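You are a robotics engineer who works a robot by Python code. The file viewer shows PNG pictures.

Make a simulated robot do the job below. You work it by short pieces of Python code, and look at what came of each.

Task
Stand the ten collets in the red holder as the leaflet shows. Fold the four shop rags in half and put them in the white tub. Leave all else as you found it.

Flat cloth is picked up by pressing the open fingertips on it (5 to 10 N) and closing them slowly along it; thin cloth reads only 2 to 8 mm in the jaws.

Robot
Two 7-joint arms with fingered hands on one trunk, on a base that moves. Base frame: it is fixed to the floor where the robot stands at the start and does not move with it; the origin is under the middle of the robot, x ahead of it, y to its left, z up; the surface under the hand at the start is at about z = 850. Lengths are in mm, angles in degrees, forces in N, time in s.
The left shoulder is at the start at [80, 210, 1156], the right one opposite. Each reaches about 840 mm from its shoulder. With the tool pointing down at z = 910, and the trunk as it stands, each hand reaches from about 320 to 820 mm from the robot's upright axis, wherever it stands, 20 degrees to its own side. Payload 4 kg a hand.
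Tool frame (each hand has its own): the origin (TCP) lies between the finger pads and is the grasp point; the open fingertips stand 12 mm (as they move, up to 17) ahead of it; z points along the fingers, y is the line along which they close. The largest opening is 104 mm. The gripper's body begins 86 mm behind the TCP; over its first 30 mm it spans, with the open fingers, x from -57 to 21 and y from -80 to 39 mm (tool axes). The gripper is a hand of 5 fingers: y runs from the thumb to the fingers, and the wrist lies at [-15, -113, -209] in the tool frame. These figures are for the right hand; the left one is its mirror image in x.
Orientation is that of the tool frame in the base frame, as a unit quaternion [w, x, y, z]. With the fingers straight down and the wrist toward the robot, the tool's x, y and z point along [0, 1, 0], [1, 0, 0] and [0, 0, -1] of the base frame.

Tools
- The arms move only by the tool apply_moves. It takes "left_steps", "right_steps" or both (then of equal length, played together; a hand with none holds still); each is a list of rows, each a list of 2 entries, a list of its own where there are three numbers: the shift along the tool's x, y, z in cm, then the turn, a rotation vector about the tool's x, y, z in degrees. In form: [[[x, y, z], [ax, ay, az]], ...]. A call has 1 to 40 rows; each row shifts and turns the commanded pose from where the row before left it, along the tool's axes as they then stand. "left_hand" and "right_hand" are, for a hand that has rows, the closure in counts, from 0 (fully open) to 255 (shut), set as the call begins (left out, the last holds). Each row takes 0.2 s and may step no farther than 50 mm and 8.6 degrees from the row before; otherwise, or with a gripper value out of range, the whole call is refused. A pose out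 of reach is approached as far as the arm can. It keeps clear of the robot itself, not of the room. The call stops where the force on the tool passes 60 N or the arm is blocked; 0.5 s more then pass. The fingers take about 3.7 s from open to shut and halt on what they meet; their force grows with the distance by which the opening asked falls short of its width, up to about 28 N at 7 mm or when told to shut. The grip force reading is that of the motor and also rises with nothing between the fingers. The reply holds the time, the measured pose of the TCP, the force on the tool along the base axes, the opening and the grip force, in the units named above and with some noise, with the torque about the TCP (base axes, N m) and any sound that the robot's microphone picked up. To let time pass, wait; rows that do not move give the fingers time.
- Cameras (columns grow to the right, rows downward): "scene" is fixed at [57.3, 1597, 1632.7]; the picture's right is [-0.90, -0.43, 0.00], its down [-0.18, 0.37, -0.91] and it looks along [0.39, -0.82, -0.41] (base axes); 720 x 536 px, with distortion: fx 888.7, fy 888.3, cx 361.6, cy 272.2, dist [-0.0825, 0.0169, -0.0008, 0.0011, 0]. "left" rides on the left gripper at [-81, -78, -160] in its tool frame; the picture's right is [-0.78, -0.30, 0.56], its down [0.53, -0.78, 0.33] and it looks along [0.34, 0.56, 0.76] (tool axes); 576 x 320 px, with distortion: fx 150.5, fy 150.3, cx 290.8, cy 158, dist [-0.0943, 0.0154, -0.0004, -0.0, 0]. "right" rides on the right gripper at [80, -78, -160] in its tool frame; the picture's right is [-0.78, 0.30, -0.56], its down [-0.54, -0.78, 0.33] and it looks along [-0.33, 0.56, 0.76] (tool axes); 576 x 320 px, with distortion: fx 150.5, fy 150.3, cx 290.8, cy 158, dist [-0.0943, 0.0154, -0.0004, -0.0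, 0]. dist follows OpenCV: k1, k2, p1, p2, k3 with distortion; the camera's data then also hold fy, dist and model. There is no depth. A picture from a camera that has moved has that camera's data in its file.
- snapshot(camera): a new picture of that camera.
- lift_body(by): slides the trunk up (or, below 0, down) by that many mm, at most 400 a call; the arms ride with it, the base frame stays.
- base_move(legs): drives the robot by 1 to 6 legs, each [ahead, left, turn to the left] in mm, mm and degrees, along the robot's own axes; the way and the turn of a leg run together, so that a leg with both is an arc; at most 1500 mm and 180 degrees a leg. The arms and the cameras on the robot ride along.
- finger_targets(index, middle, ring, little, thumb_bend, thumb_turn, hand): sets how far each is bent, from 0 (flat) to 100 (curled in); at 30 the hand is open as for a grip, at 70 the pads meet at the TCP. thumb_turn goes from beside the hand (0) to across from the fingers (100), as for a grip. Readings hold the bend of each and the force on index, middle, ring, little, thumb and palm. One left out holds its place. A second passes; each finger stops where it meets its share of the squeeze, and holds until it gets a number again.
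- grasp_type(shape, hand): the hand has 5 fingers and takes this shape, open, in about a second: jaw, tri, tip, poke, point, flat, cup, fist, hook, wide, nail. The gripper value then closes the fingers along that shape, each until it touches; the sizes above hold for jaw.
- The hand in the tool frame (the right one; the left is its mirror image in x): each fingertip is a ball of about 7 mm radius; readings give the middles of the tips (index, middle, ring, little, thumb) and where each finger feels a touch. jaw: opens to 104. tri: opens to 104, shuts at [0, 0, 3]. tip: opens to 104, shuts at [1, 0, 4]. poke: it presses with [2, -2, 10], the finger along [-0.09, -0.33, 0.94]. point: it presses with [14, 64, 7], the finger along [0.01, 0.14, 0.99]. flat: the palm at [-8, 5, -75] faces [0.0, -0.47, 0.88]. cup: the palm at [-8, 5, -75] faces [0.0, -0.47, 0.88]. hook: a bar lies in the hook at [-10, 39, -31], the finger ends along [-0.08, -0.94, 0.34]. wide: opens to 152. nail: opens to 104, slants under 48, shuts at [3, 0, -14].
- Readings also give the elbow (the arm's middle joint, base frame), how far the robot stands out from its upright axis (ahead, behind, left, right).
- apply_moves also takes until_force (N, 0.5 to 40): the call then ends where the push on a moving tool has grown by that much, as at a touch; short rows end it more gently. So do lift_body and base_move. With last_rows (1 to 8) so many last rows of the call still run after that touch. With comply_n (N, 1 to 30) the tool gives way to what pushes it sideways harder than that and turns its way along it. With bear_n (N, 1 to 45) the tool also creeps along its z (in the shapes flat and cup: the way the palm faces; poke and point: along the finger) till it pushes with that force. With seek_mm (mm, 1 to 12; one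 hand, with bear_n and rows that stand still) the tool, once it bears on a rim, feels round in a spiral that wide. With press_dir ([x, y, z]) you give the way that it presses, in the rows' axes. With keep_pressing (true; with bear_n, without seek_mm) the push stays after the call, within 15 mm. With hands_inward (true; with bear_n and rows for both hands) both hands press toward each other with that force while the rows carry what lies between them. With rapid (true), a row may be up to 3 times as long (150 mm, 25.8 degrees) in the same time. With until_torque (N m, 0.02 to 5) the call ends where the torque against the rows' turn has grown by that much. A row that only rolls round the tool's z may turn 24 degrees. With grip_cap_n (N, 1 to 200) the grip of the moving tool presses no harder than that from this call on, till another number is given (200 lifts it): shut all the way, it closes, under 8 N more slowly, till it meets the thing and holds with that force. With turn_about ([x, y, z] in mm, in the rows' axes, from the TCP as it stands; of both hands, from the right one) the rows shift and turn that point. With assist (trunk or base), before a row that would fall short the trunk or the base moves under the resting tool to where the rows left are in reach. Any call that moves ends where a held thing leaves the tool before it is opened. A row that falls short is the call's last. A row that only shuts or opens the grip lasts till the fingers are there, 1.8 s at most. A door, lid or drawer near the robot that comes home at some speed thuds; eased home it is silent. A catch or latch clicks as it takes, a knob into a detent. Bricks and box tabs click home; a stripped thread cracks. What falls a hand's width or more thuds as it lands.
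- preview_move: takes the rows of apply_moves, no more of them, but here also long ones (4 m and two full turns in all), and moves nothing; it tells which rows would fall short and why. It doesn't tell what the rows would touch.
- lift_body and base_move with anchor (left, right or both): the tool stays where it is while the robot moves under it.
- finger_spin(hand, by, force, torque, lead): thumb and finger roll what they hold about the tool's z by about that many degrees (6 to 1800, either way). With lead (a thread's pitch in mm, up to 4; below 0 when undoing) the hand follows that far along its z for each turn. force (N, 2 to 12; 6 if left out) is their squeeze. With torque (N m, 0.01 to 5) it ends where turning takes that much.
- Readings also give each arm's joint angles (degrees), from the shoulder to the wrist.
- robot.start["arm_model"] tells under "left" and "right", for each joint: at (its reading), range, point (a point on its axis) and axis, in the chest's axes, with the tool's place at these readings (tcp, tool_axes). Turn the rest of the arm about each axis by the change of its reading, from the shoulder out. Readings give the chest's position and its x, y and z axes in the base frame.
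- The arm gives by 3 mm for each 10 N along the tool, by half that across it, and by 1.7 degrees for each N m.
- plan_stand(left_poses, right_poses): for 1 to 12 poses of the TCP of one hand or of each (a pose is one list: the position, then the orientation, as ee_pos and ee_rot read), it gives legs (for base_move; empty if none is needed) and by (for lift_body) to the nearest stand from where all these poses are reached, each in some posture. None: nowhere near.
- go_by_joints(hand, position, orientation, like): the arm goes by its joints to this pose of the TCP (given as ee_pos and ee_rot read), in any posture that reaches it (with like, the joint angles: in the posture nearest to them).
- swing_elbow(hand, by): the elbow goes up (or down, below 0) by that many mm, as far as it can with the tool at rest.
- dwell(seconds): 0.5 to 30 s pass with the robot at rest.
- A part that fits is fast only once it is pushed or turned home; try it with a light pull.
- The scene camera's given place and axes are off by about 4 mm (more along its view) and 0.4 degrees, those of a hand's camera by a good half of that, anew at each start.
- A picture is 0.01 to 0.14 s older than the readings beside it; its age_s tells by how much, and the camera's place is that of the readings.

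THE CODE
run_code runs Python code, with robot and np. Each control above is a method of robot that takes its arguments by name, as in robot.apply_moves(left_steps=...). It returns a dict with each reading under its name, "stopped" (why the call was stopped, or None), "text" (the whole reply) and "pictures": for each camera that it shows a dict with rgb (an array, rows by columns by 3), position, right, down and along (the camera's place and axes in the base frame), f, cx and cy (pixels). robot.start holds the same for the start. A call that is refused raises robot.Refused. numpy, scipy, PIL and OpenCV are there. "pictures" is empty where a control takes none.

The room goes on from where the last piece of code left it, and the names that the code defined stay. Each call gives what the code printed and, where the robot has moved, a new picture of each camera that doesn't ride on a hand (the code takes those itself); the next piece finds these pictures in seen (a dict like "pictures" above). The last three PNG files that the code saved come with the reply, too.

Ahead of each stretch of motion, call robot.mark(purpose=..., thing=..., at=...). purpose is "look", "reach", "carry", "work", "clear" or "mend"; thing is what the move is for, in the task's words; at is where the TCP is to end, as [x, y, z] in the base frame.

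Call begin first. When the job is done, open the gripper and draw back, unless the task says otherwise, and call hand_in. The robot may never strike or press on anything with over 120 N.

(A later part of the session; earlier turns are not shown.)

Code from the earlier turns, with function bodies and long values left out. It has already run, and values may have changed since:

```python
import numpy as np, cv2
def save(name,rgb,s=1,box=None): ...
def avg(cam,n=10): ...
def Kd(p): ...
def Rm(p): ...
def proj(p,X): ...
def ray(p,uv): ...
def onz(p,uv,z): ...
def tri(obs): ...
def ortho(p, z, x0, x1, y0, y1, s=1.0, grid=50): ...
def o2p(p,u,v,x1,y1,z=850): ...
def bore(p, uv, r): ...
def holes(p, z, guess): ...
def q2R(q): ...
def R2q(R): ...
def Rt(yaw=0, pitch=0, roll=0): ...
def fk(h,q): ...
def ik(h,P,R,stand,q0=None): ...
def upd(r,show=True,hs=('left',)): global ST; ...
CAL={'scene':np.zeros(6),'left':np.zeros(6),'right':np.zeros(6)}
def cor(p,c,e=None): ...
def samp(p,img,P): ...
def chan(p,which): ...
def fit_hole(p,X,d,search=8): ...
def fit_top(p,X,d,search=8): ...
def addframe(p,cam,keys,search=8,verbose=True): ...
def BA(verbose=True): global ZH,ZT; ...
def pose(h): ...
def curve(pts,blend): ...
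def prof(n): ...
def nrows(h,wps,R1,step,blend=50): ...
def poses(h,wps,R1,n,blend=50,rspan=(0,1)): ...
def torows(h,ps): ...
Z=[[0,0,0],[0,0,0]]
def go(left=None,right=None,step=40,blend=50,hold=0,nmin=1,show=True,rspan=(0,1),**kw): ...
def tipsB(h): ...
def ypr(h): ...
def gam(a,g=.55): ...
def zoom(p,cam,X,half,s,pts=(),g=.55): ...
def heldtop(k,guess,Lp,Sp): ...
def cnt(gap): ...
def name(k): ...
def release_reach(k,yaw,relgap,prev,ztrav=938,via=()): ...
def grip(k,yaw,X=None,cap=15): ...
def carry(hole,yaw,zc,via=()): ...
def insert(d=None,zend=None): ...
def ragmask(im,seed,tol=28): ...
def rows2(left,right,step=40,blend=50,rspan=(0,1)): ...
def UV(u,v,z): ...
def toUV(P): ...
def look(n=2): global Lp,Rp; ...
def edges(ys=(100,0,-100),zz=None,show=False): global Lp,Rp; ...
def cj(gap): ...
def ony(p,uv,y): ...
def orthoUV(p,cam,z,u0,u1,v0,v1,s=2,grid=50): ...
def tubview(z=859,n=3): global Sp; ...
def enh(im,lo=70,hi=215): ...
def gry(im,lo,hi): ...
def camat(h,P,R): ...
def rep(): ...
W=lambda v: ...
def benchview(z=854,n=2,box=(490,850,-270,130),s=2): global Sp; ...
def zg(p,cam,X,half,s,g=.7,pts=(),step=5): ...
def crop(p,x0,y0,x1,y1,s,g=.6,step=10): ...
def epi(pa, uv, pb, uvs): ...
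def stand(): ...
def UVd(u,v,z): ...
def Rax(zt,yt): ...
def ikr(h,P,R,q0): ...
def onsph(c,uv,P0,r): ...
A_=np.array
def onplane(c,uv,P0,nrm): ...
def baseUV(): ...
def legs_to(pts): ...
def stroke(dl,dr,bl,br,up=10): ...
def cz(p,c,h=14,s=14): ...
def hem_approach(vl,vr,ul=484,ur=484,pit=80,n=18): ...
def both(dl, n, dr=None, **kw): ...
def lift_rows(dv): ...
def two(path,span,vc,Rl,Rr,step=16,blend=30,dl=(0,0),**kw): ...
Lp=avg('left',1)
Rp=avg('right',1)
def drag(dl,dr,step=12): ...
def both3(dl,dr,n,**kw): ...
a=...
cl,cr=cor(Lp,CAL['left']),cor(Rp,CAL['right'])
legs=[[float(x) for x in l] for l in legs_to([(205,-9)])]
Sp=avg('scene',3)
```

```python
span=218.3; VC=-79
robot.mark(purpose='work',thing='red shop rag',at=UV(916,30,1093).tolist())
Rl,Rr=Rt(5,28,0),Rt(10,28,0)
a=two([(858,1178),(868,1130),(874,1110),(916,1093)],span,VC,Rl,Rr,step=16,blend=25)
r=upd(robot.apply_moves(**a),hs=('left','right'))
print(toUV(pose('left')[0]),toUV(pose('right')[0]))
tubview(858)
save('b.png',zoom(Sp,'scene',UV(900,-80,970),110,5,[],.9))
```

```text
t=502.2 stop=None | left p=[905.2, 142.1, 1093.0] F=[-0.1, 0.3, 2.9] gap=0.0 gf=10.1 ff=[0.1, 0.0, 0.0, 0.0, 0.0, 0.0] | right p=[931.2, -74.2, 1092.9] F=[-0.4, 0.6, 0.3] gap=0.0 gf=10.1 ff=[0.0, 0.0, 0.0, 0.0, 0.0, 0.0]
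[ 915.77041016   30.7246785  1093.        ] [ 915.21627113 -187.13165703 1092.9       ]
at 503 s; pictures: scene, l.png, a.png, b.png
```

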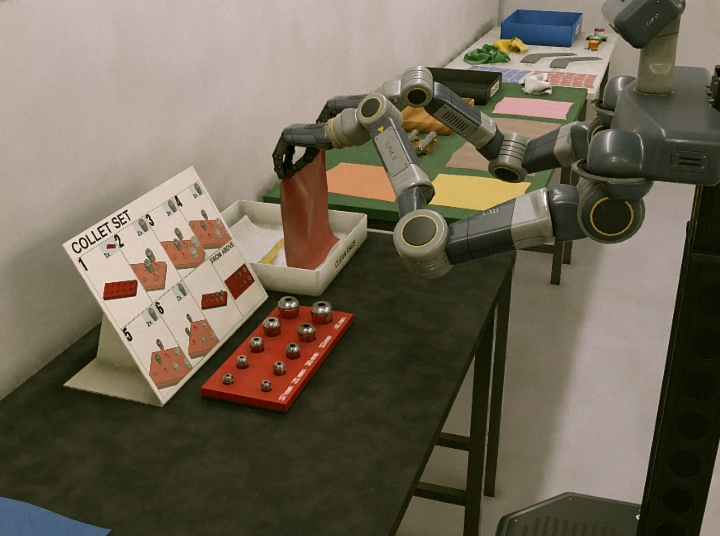

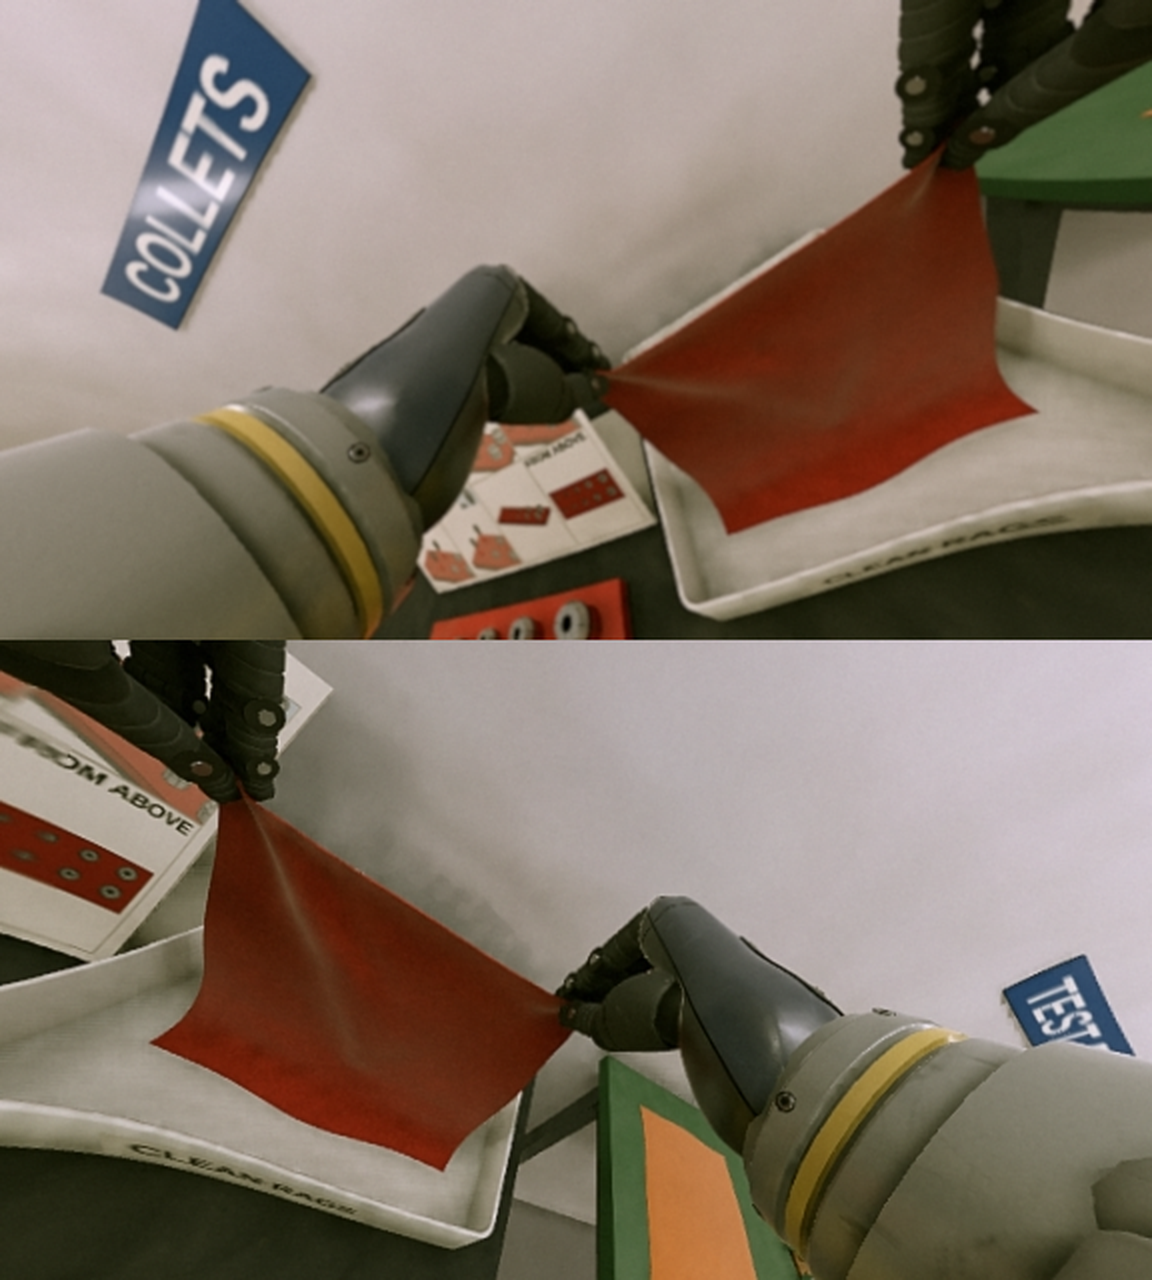

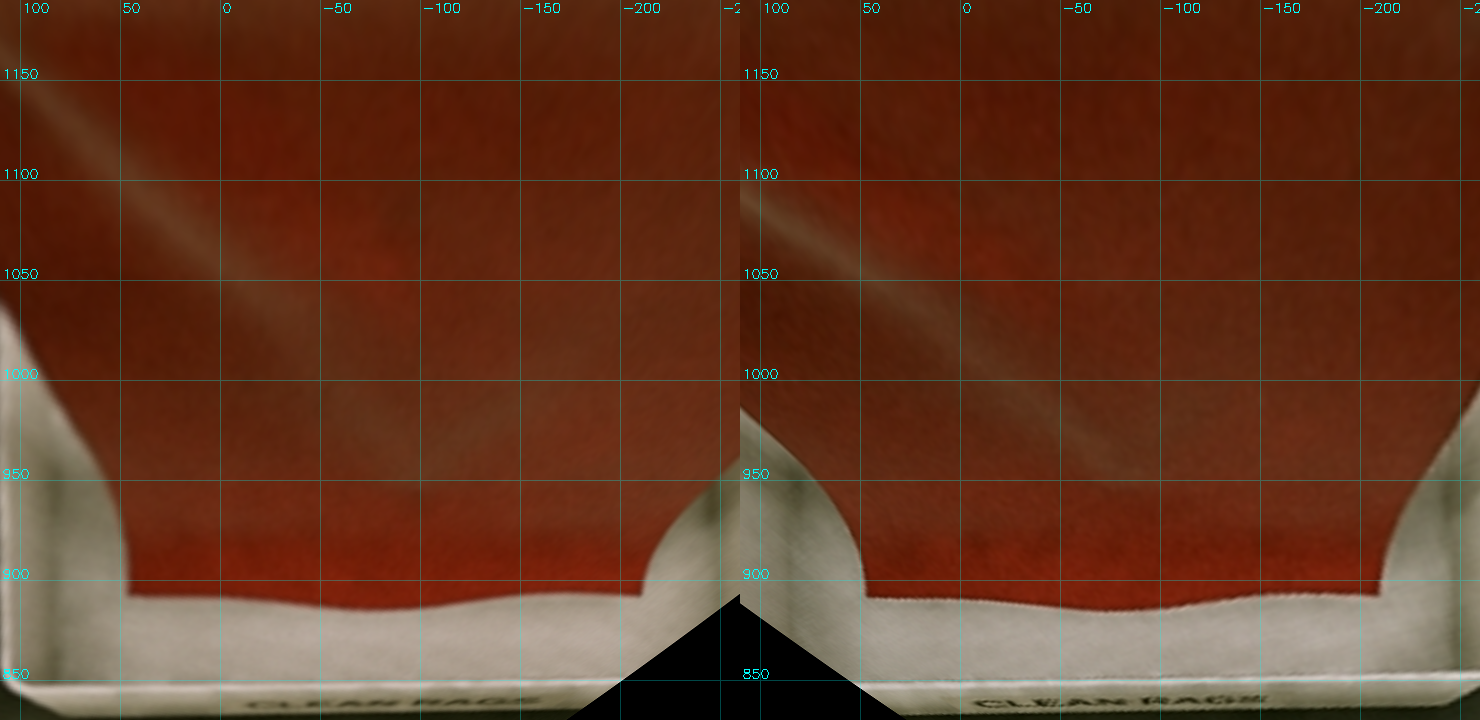

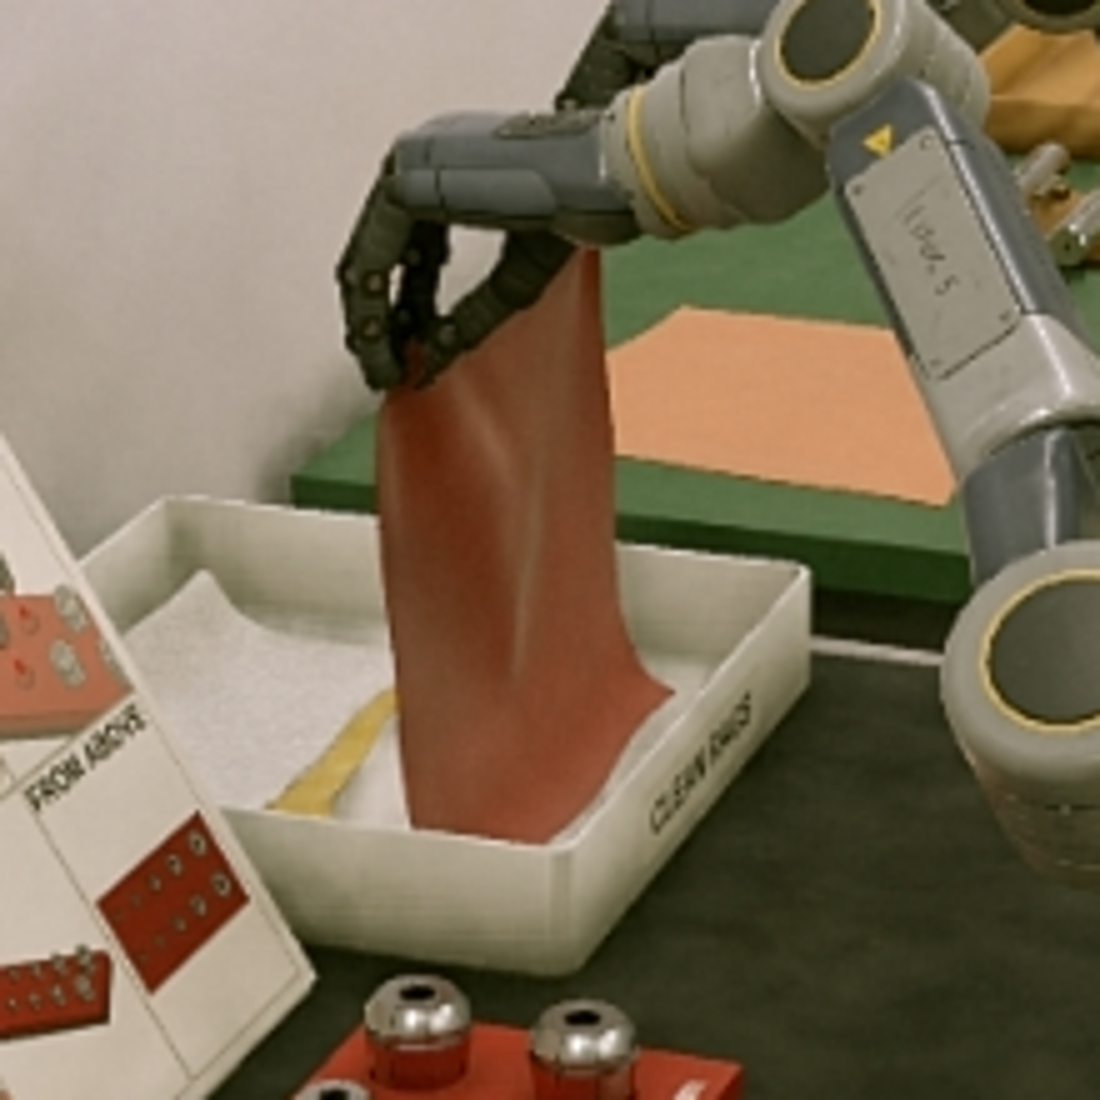

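```python
robot.mark(purpose='work',thing='red shop rag',at=UV(995,28,980).tolist())
VC=-81
a=two([(956,1045),(996,980)],span,VC,Rt(5,26,0),Rt(10,26,0),step=16,blend=30)
r=upd(robot.apply_moves(**a),hs=('left','right'))
print(toUV(pose('left')[0]),toUV(pose('right')[0]))
tubview(858)
save('b.png',zoom(Sp,'scene',UV(950,-80,900),80,7,[],.9))
```

```text
t=504.9 stop=None | left p=[986.0, 149.3, 980.0] F=[0.1, 0.2, 3.7] gap=0.0 gf=10.5 ff=[0.1, 0.0, 0.0, 0.0, 0.0, 0.1] | right p=[1013.0, -66.9, 979.9] F=[0.3, 2.1, 2.2] gap=0.0 gf=10.5 ff=[0.1, 0.1, 0.0, 0.0, 0.0, 0.0]
[996.84559849  28.02396784 980.        ] [ 997.29619254 -189.85498241  979.9       ]
at 505 s; pictures: scene, l.png, a.png, b.png
```

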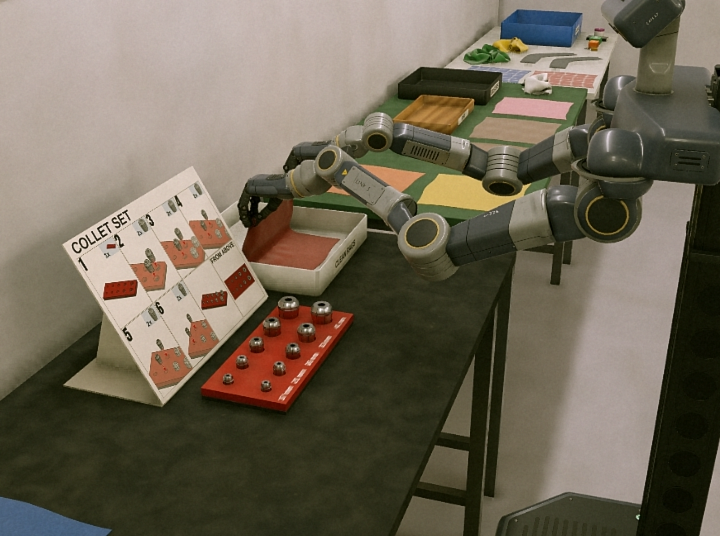

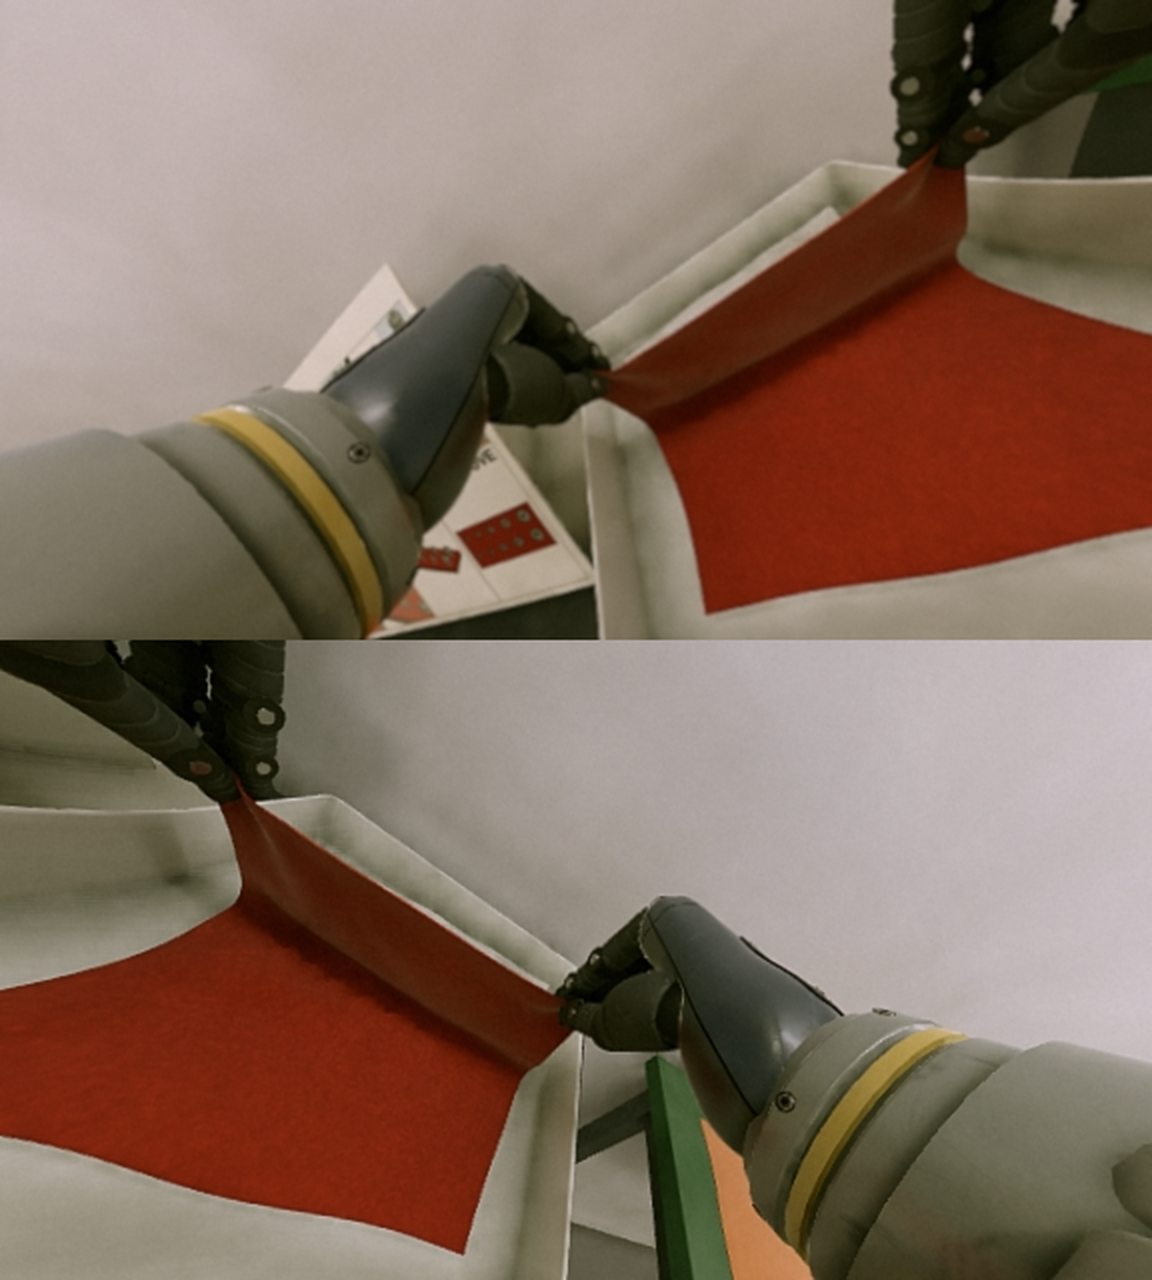

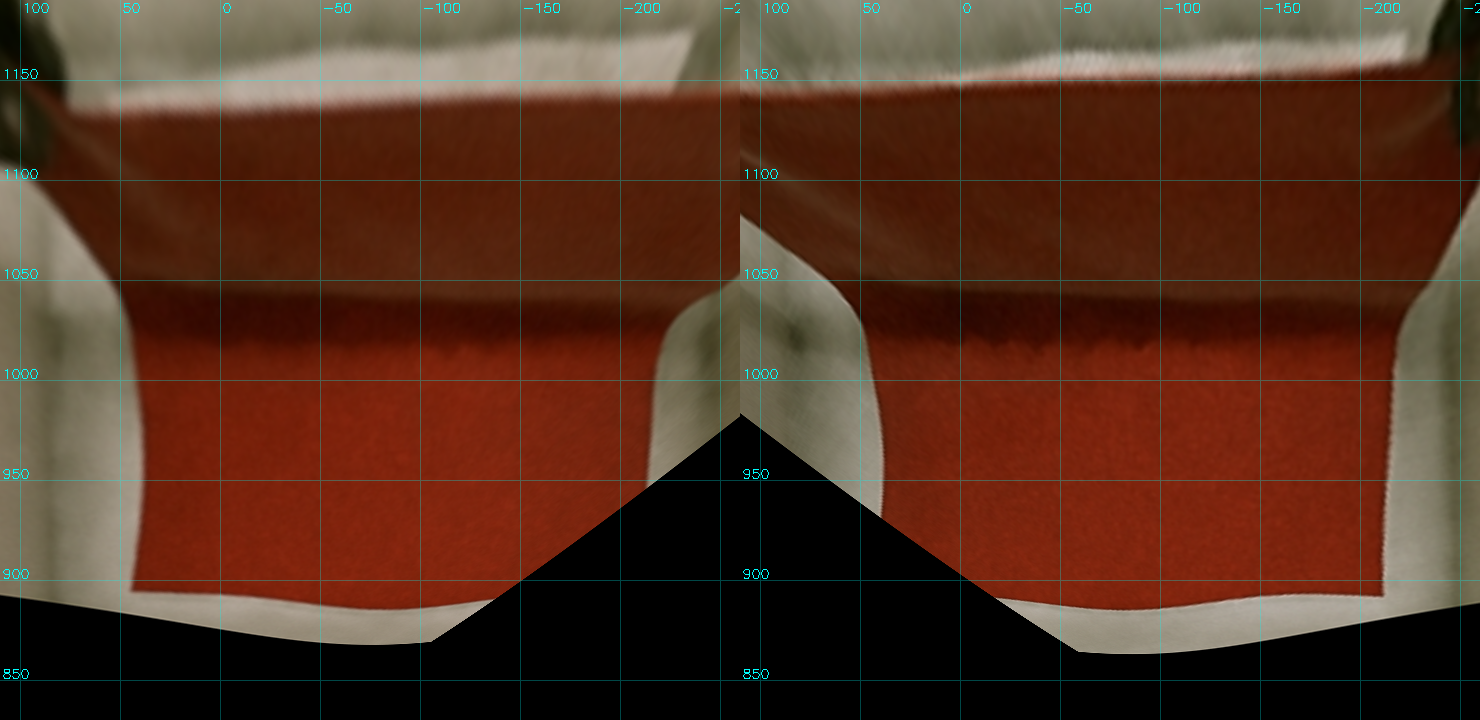

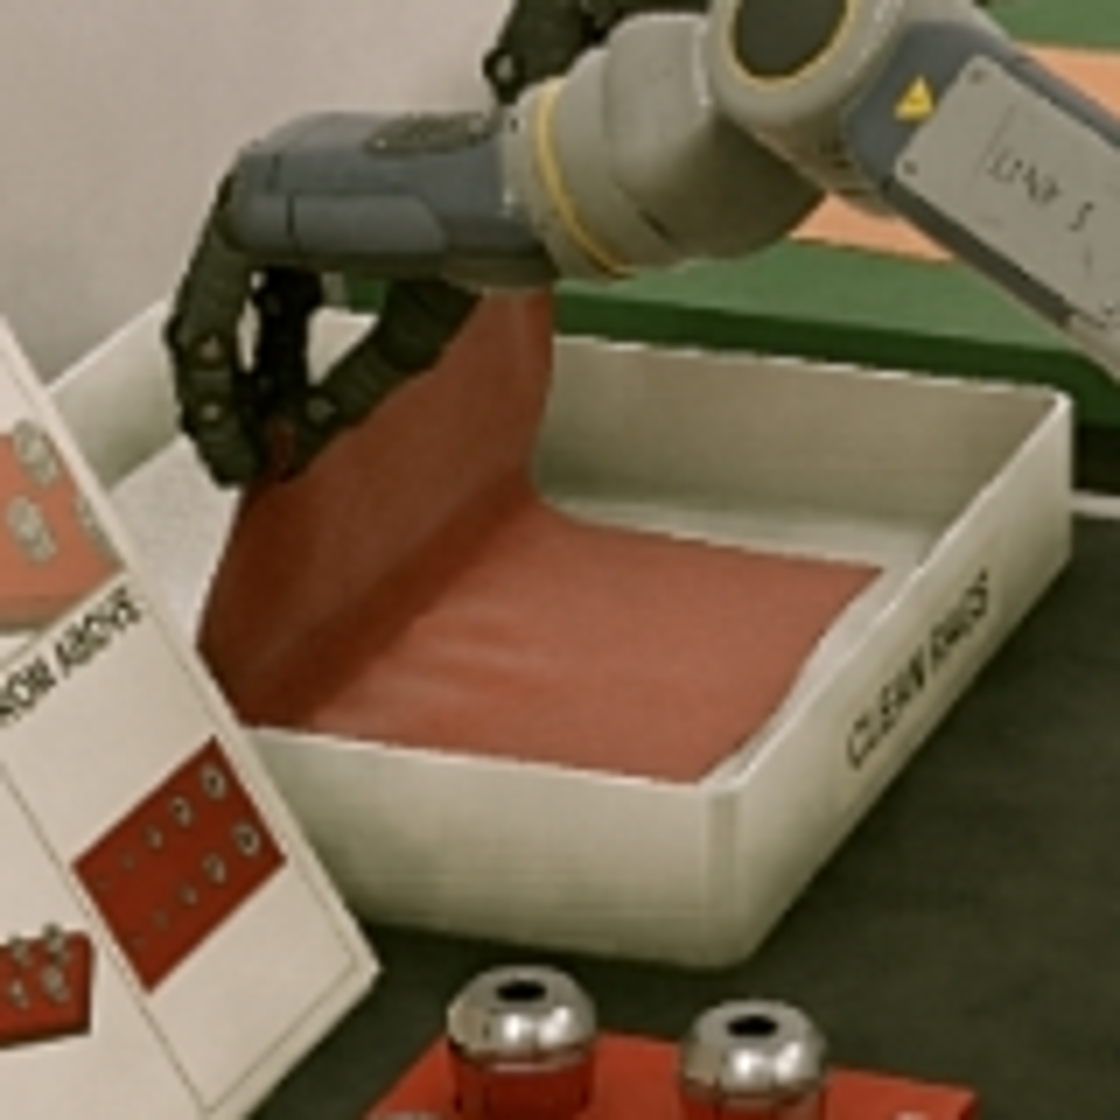

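```python
robot.mark(purpose='work',thing='red shop rag',at=UV(919,25,882).tolist())
a=rows2(([UV(958,26,938),UV(926,25,897),UV(920,25,882)],Rt(5,22,0)),([UV(957,-192,938),UV(924,-193,897),UV(918,-193,882)],Rt(10,22,0)),step=14,blend=25)
r=upd(robot.apply_moves(**a),hs=('left','right'))
print(toUV(pose('left')[0]),toUV(pose('right')[0])); rep()
tubview(858)
save('b.png',zoom(Sp,'scene',UV(900,-80,900),80,7,[],.9))
```

```text
t=507.7 stop=None | left p=[909.7, 137.3, 882.2] F=[0.1, -0.5, 4.1] gap=0.0 gf=9.2 ff=[0.1, 0.0, 0.0, 0.1, 0.1, 0.0] | right p=[934.2, -79.7, 882.3] F=[0.1, 1.8, 1.6] gap=0.0 gf=9.7 ff=[0.0, 0.1, 0.0, 0.0, 0.0, 0.0]
[919.651895    25.41204492 882.2       ] [ 917.52362819 -192.95626889  882.3       ]
left M [-0.14, 0.47, -0.03] meanF [0.79, 1.38, 4.62] [[925.0, 18.0, 879.0], [923.0, 37.0, 878.0], [916.0, 25.0, 878.0]]
right M [0.34, 0.2, 0.29] meanF [-0.24, 1.16, 1.16] [[922.0, -184.0, 879.0], [922.0, -204.0, 880.0], [915.0, -193.0, 878.0]]
at 508 s; pictures: scene, l.png, a.png, b.png
```

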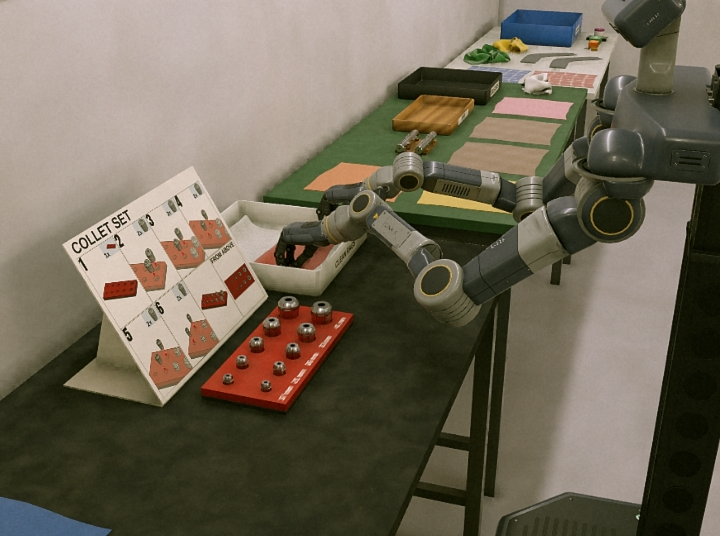

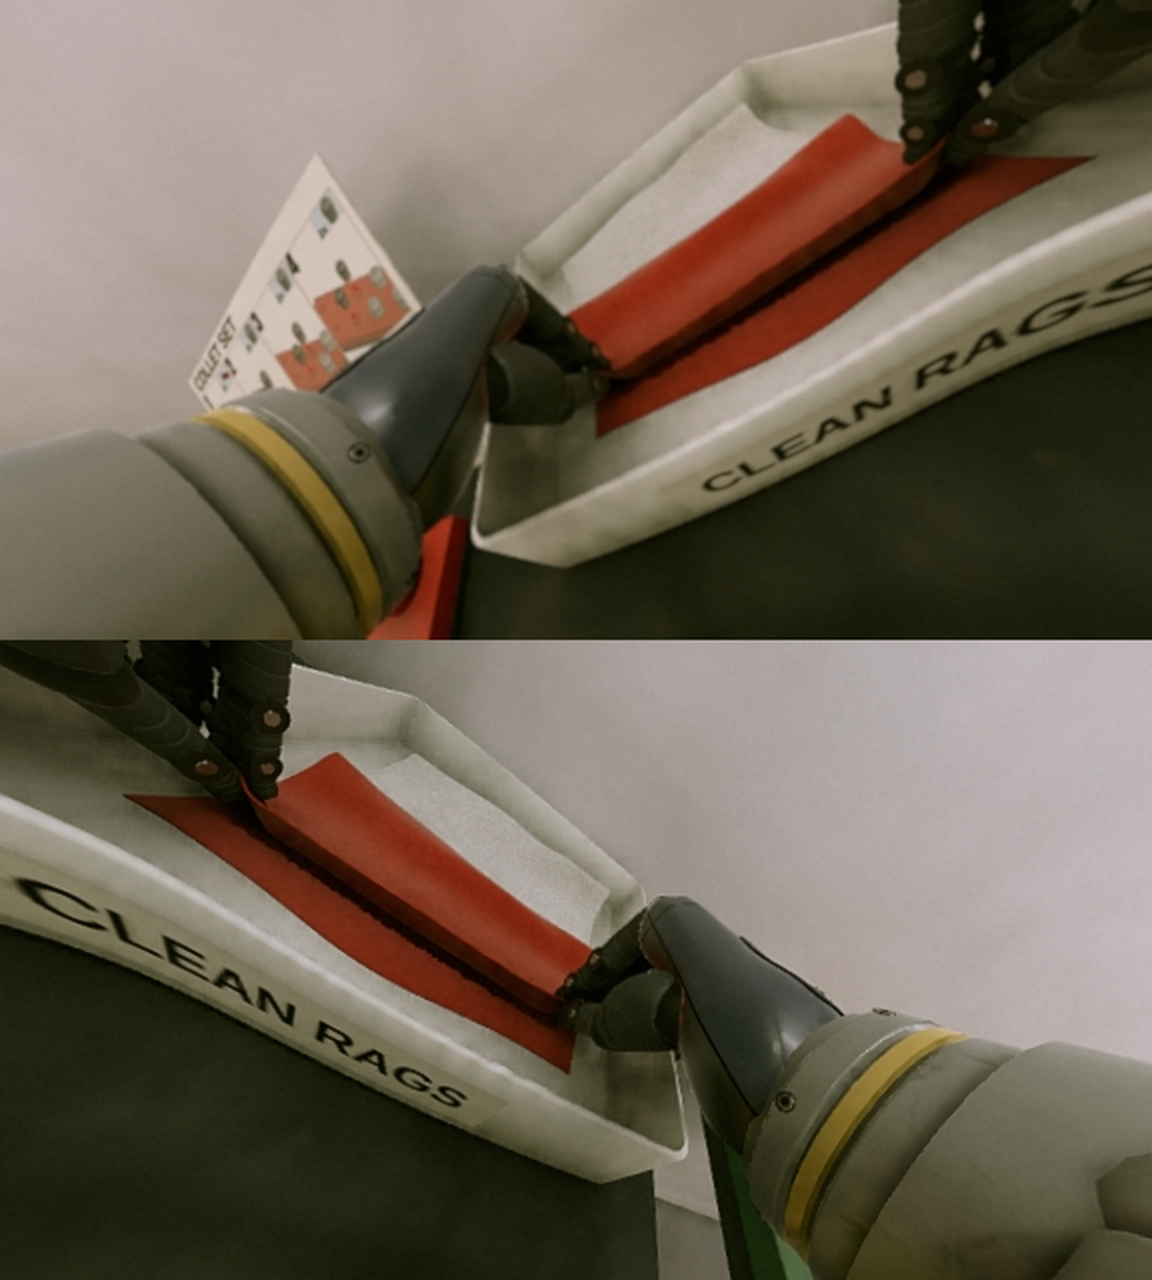

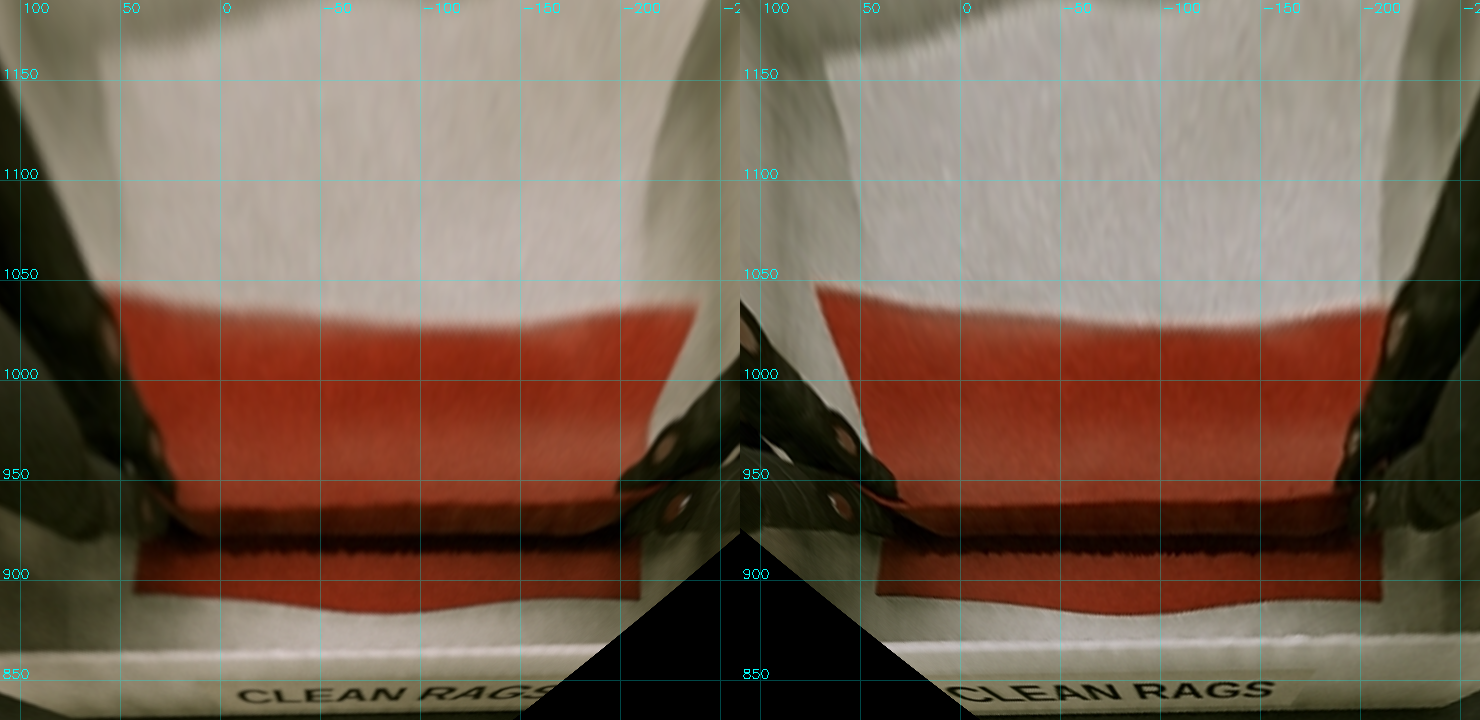

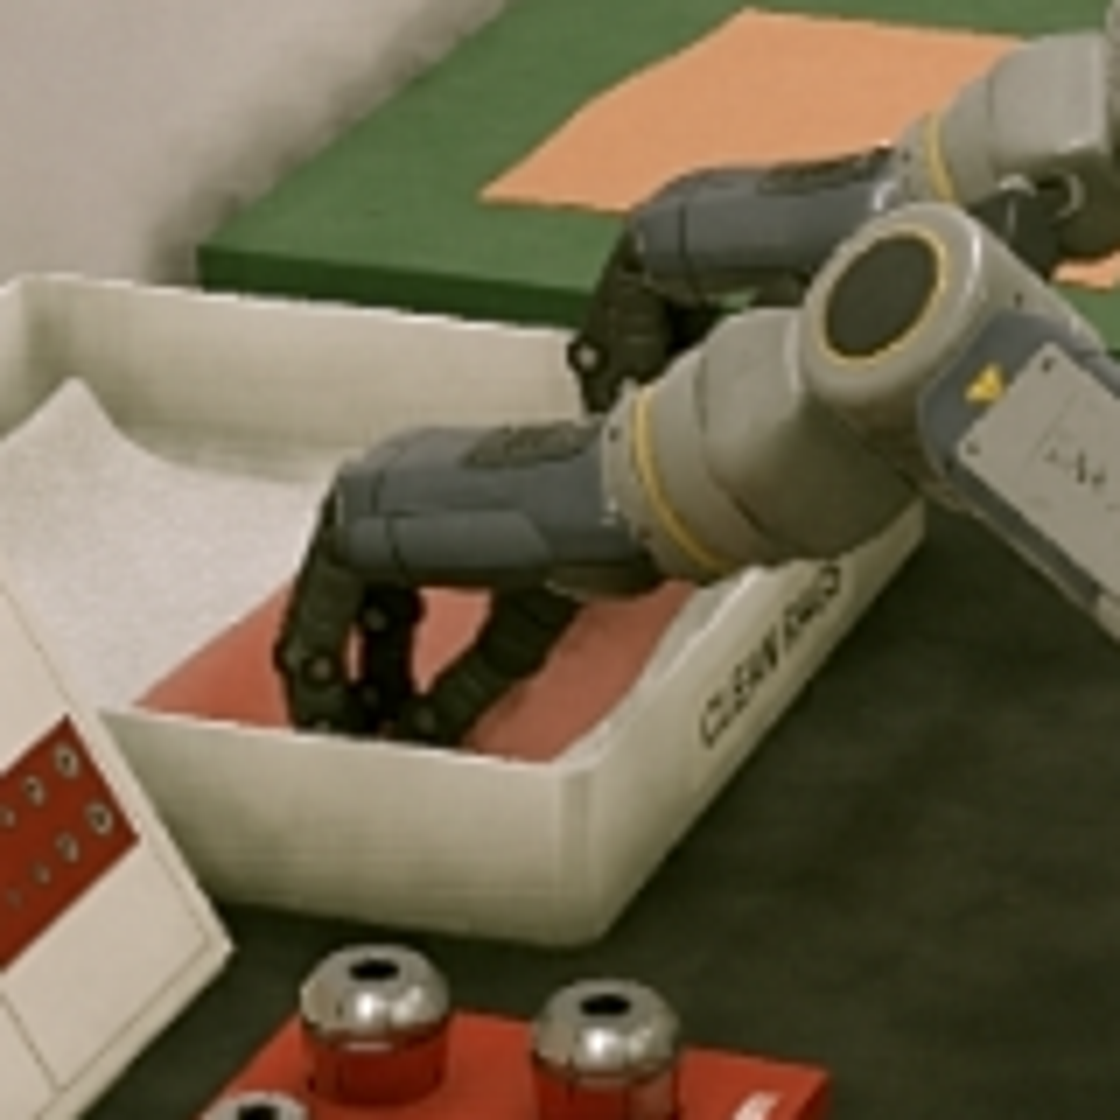

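```python
cl,cr=cor(Lp,CAL['left']),cor(Rp,CAL['right'])
nv=UV(0,1,0)
for v in (41,44): print('foldL',toUV(onplane(cr,(167.5,56.5),UV(0,v,0),nv)).round(1))
for v in (-213,-216): print('foldR',toUV(onplane(cl,(425,58),UV(0,v,0),nv)).round(1))
# side-edge profile
for uv in ((160,62),(150,69),(140,77)): print('L',toUV(onplane(cr,uv,UV(0,43,0),nv)).round(1))
for uv in ((432,64),(440,69),(448,71)): print('R',toUV(onplane(cl,uv,UV(0,-213,0),nv)).round(1))
save('c.png',np.vstack([crop(Lp,380,40,560,140,7,g=.7),crop(Rp,40,40,220,140,7,g=.7)]))
```

```text
foldL [1003.   41.  879.]
foldL [1007.1   44.   876.8]
foldR [1000.4 -213.   874.7]
foldR [1004.3 -216.   872.4]
L [994.2  43.  869.4]
L [979.5  43.  859.7]
L [965.8  43.  849.2]
R [ 990.7 -213.   866.2]
R [ 979.4 -213.   859.8]
R [ 968.3 -213.   858.2]
at 508 s; pictures: c.png
```

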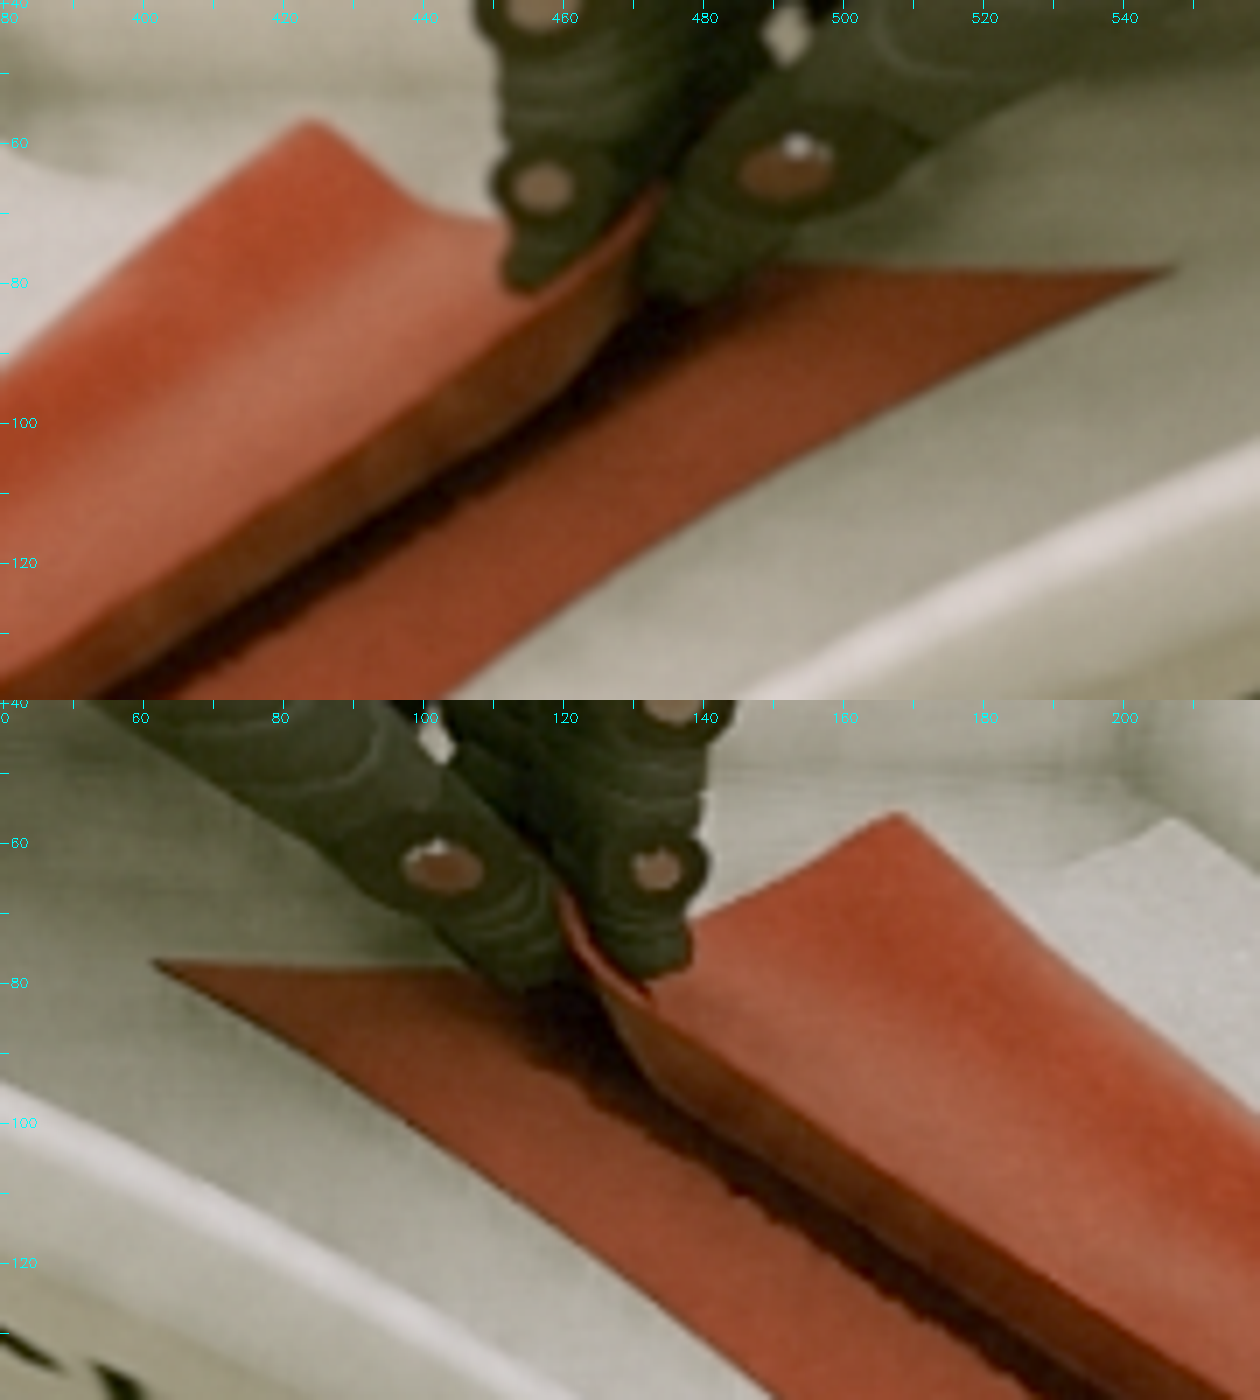

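```python
robot.mark(purpose='clear',thing='red shop rag',at=UV(880,25,1010).tolist())
pl,pr=toUV(pose('left')[0]),toUV(pose('right')[0])
a=rows2(([UV(pl[0]-23,pl[1],pl[2]+7)],None),([UV(pr[0]-22,pr[1],pr[2]+7)],None),step=8,blend=10)
for k in a: a[k]=[Z]*4+a[k]
r=upd(robot.apply_moves(**a,left_hand=cj(22),right_hand=cj(22),grip_cap_n=200),hs=('left','right'))
tubview(860)
save('b.png',zoom(Sp,'scene',UV(900,-80,900),80,7,[],.9))
print(toUV(pose('left')[0]),toUV(pose('right')[0]))
```

```text
t=510.5 stop=None | left p=[887.0, 134.5, 889.2] F=[0.6, 1.8, 2.9] gap=23.0 gf=0.1 ff=[0.0, 0.0, 0.1, 0.1, 0.0, 0.1] | right p=[912.8, -82.5, 889.4] F=[0.4, -0.7, 0.4] gap=23.4 gf=0.1 ff=[0.0, 0.1, 0.0, 0.1, 0.8, 0.0]
[896.77986319  25.3993498  889.2       ] [ 895.94190639 -193.12739417  889.4       ]
at 510 s; pictures: scene, l.png, a.png, b.png
```

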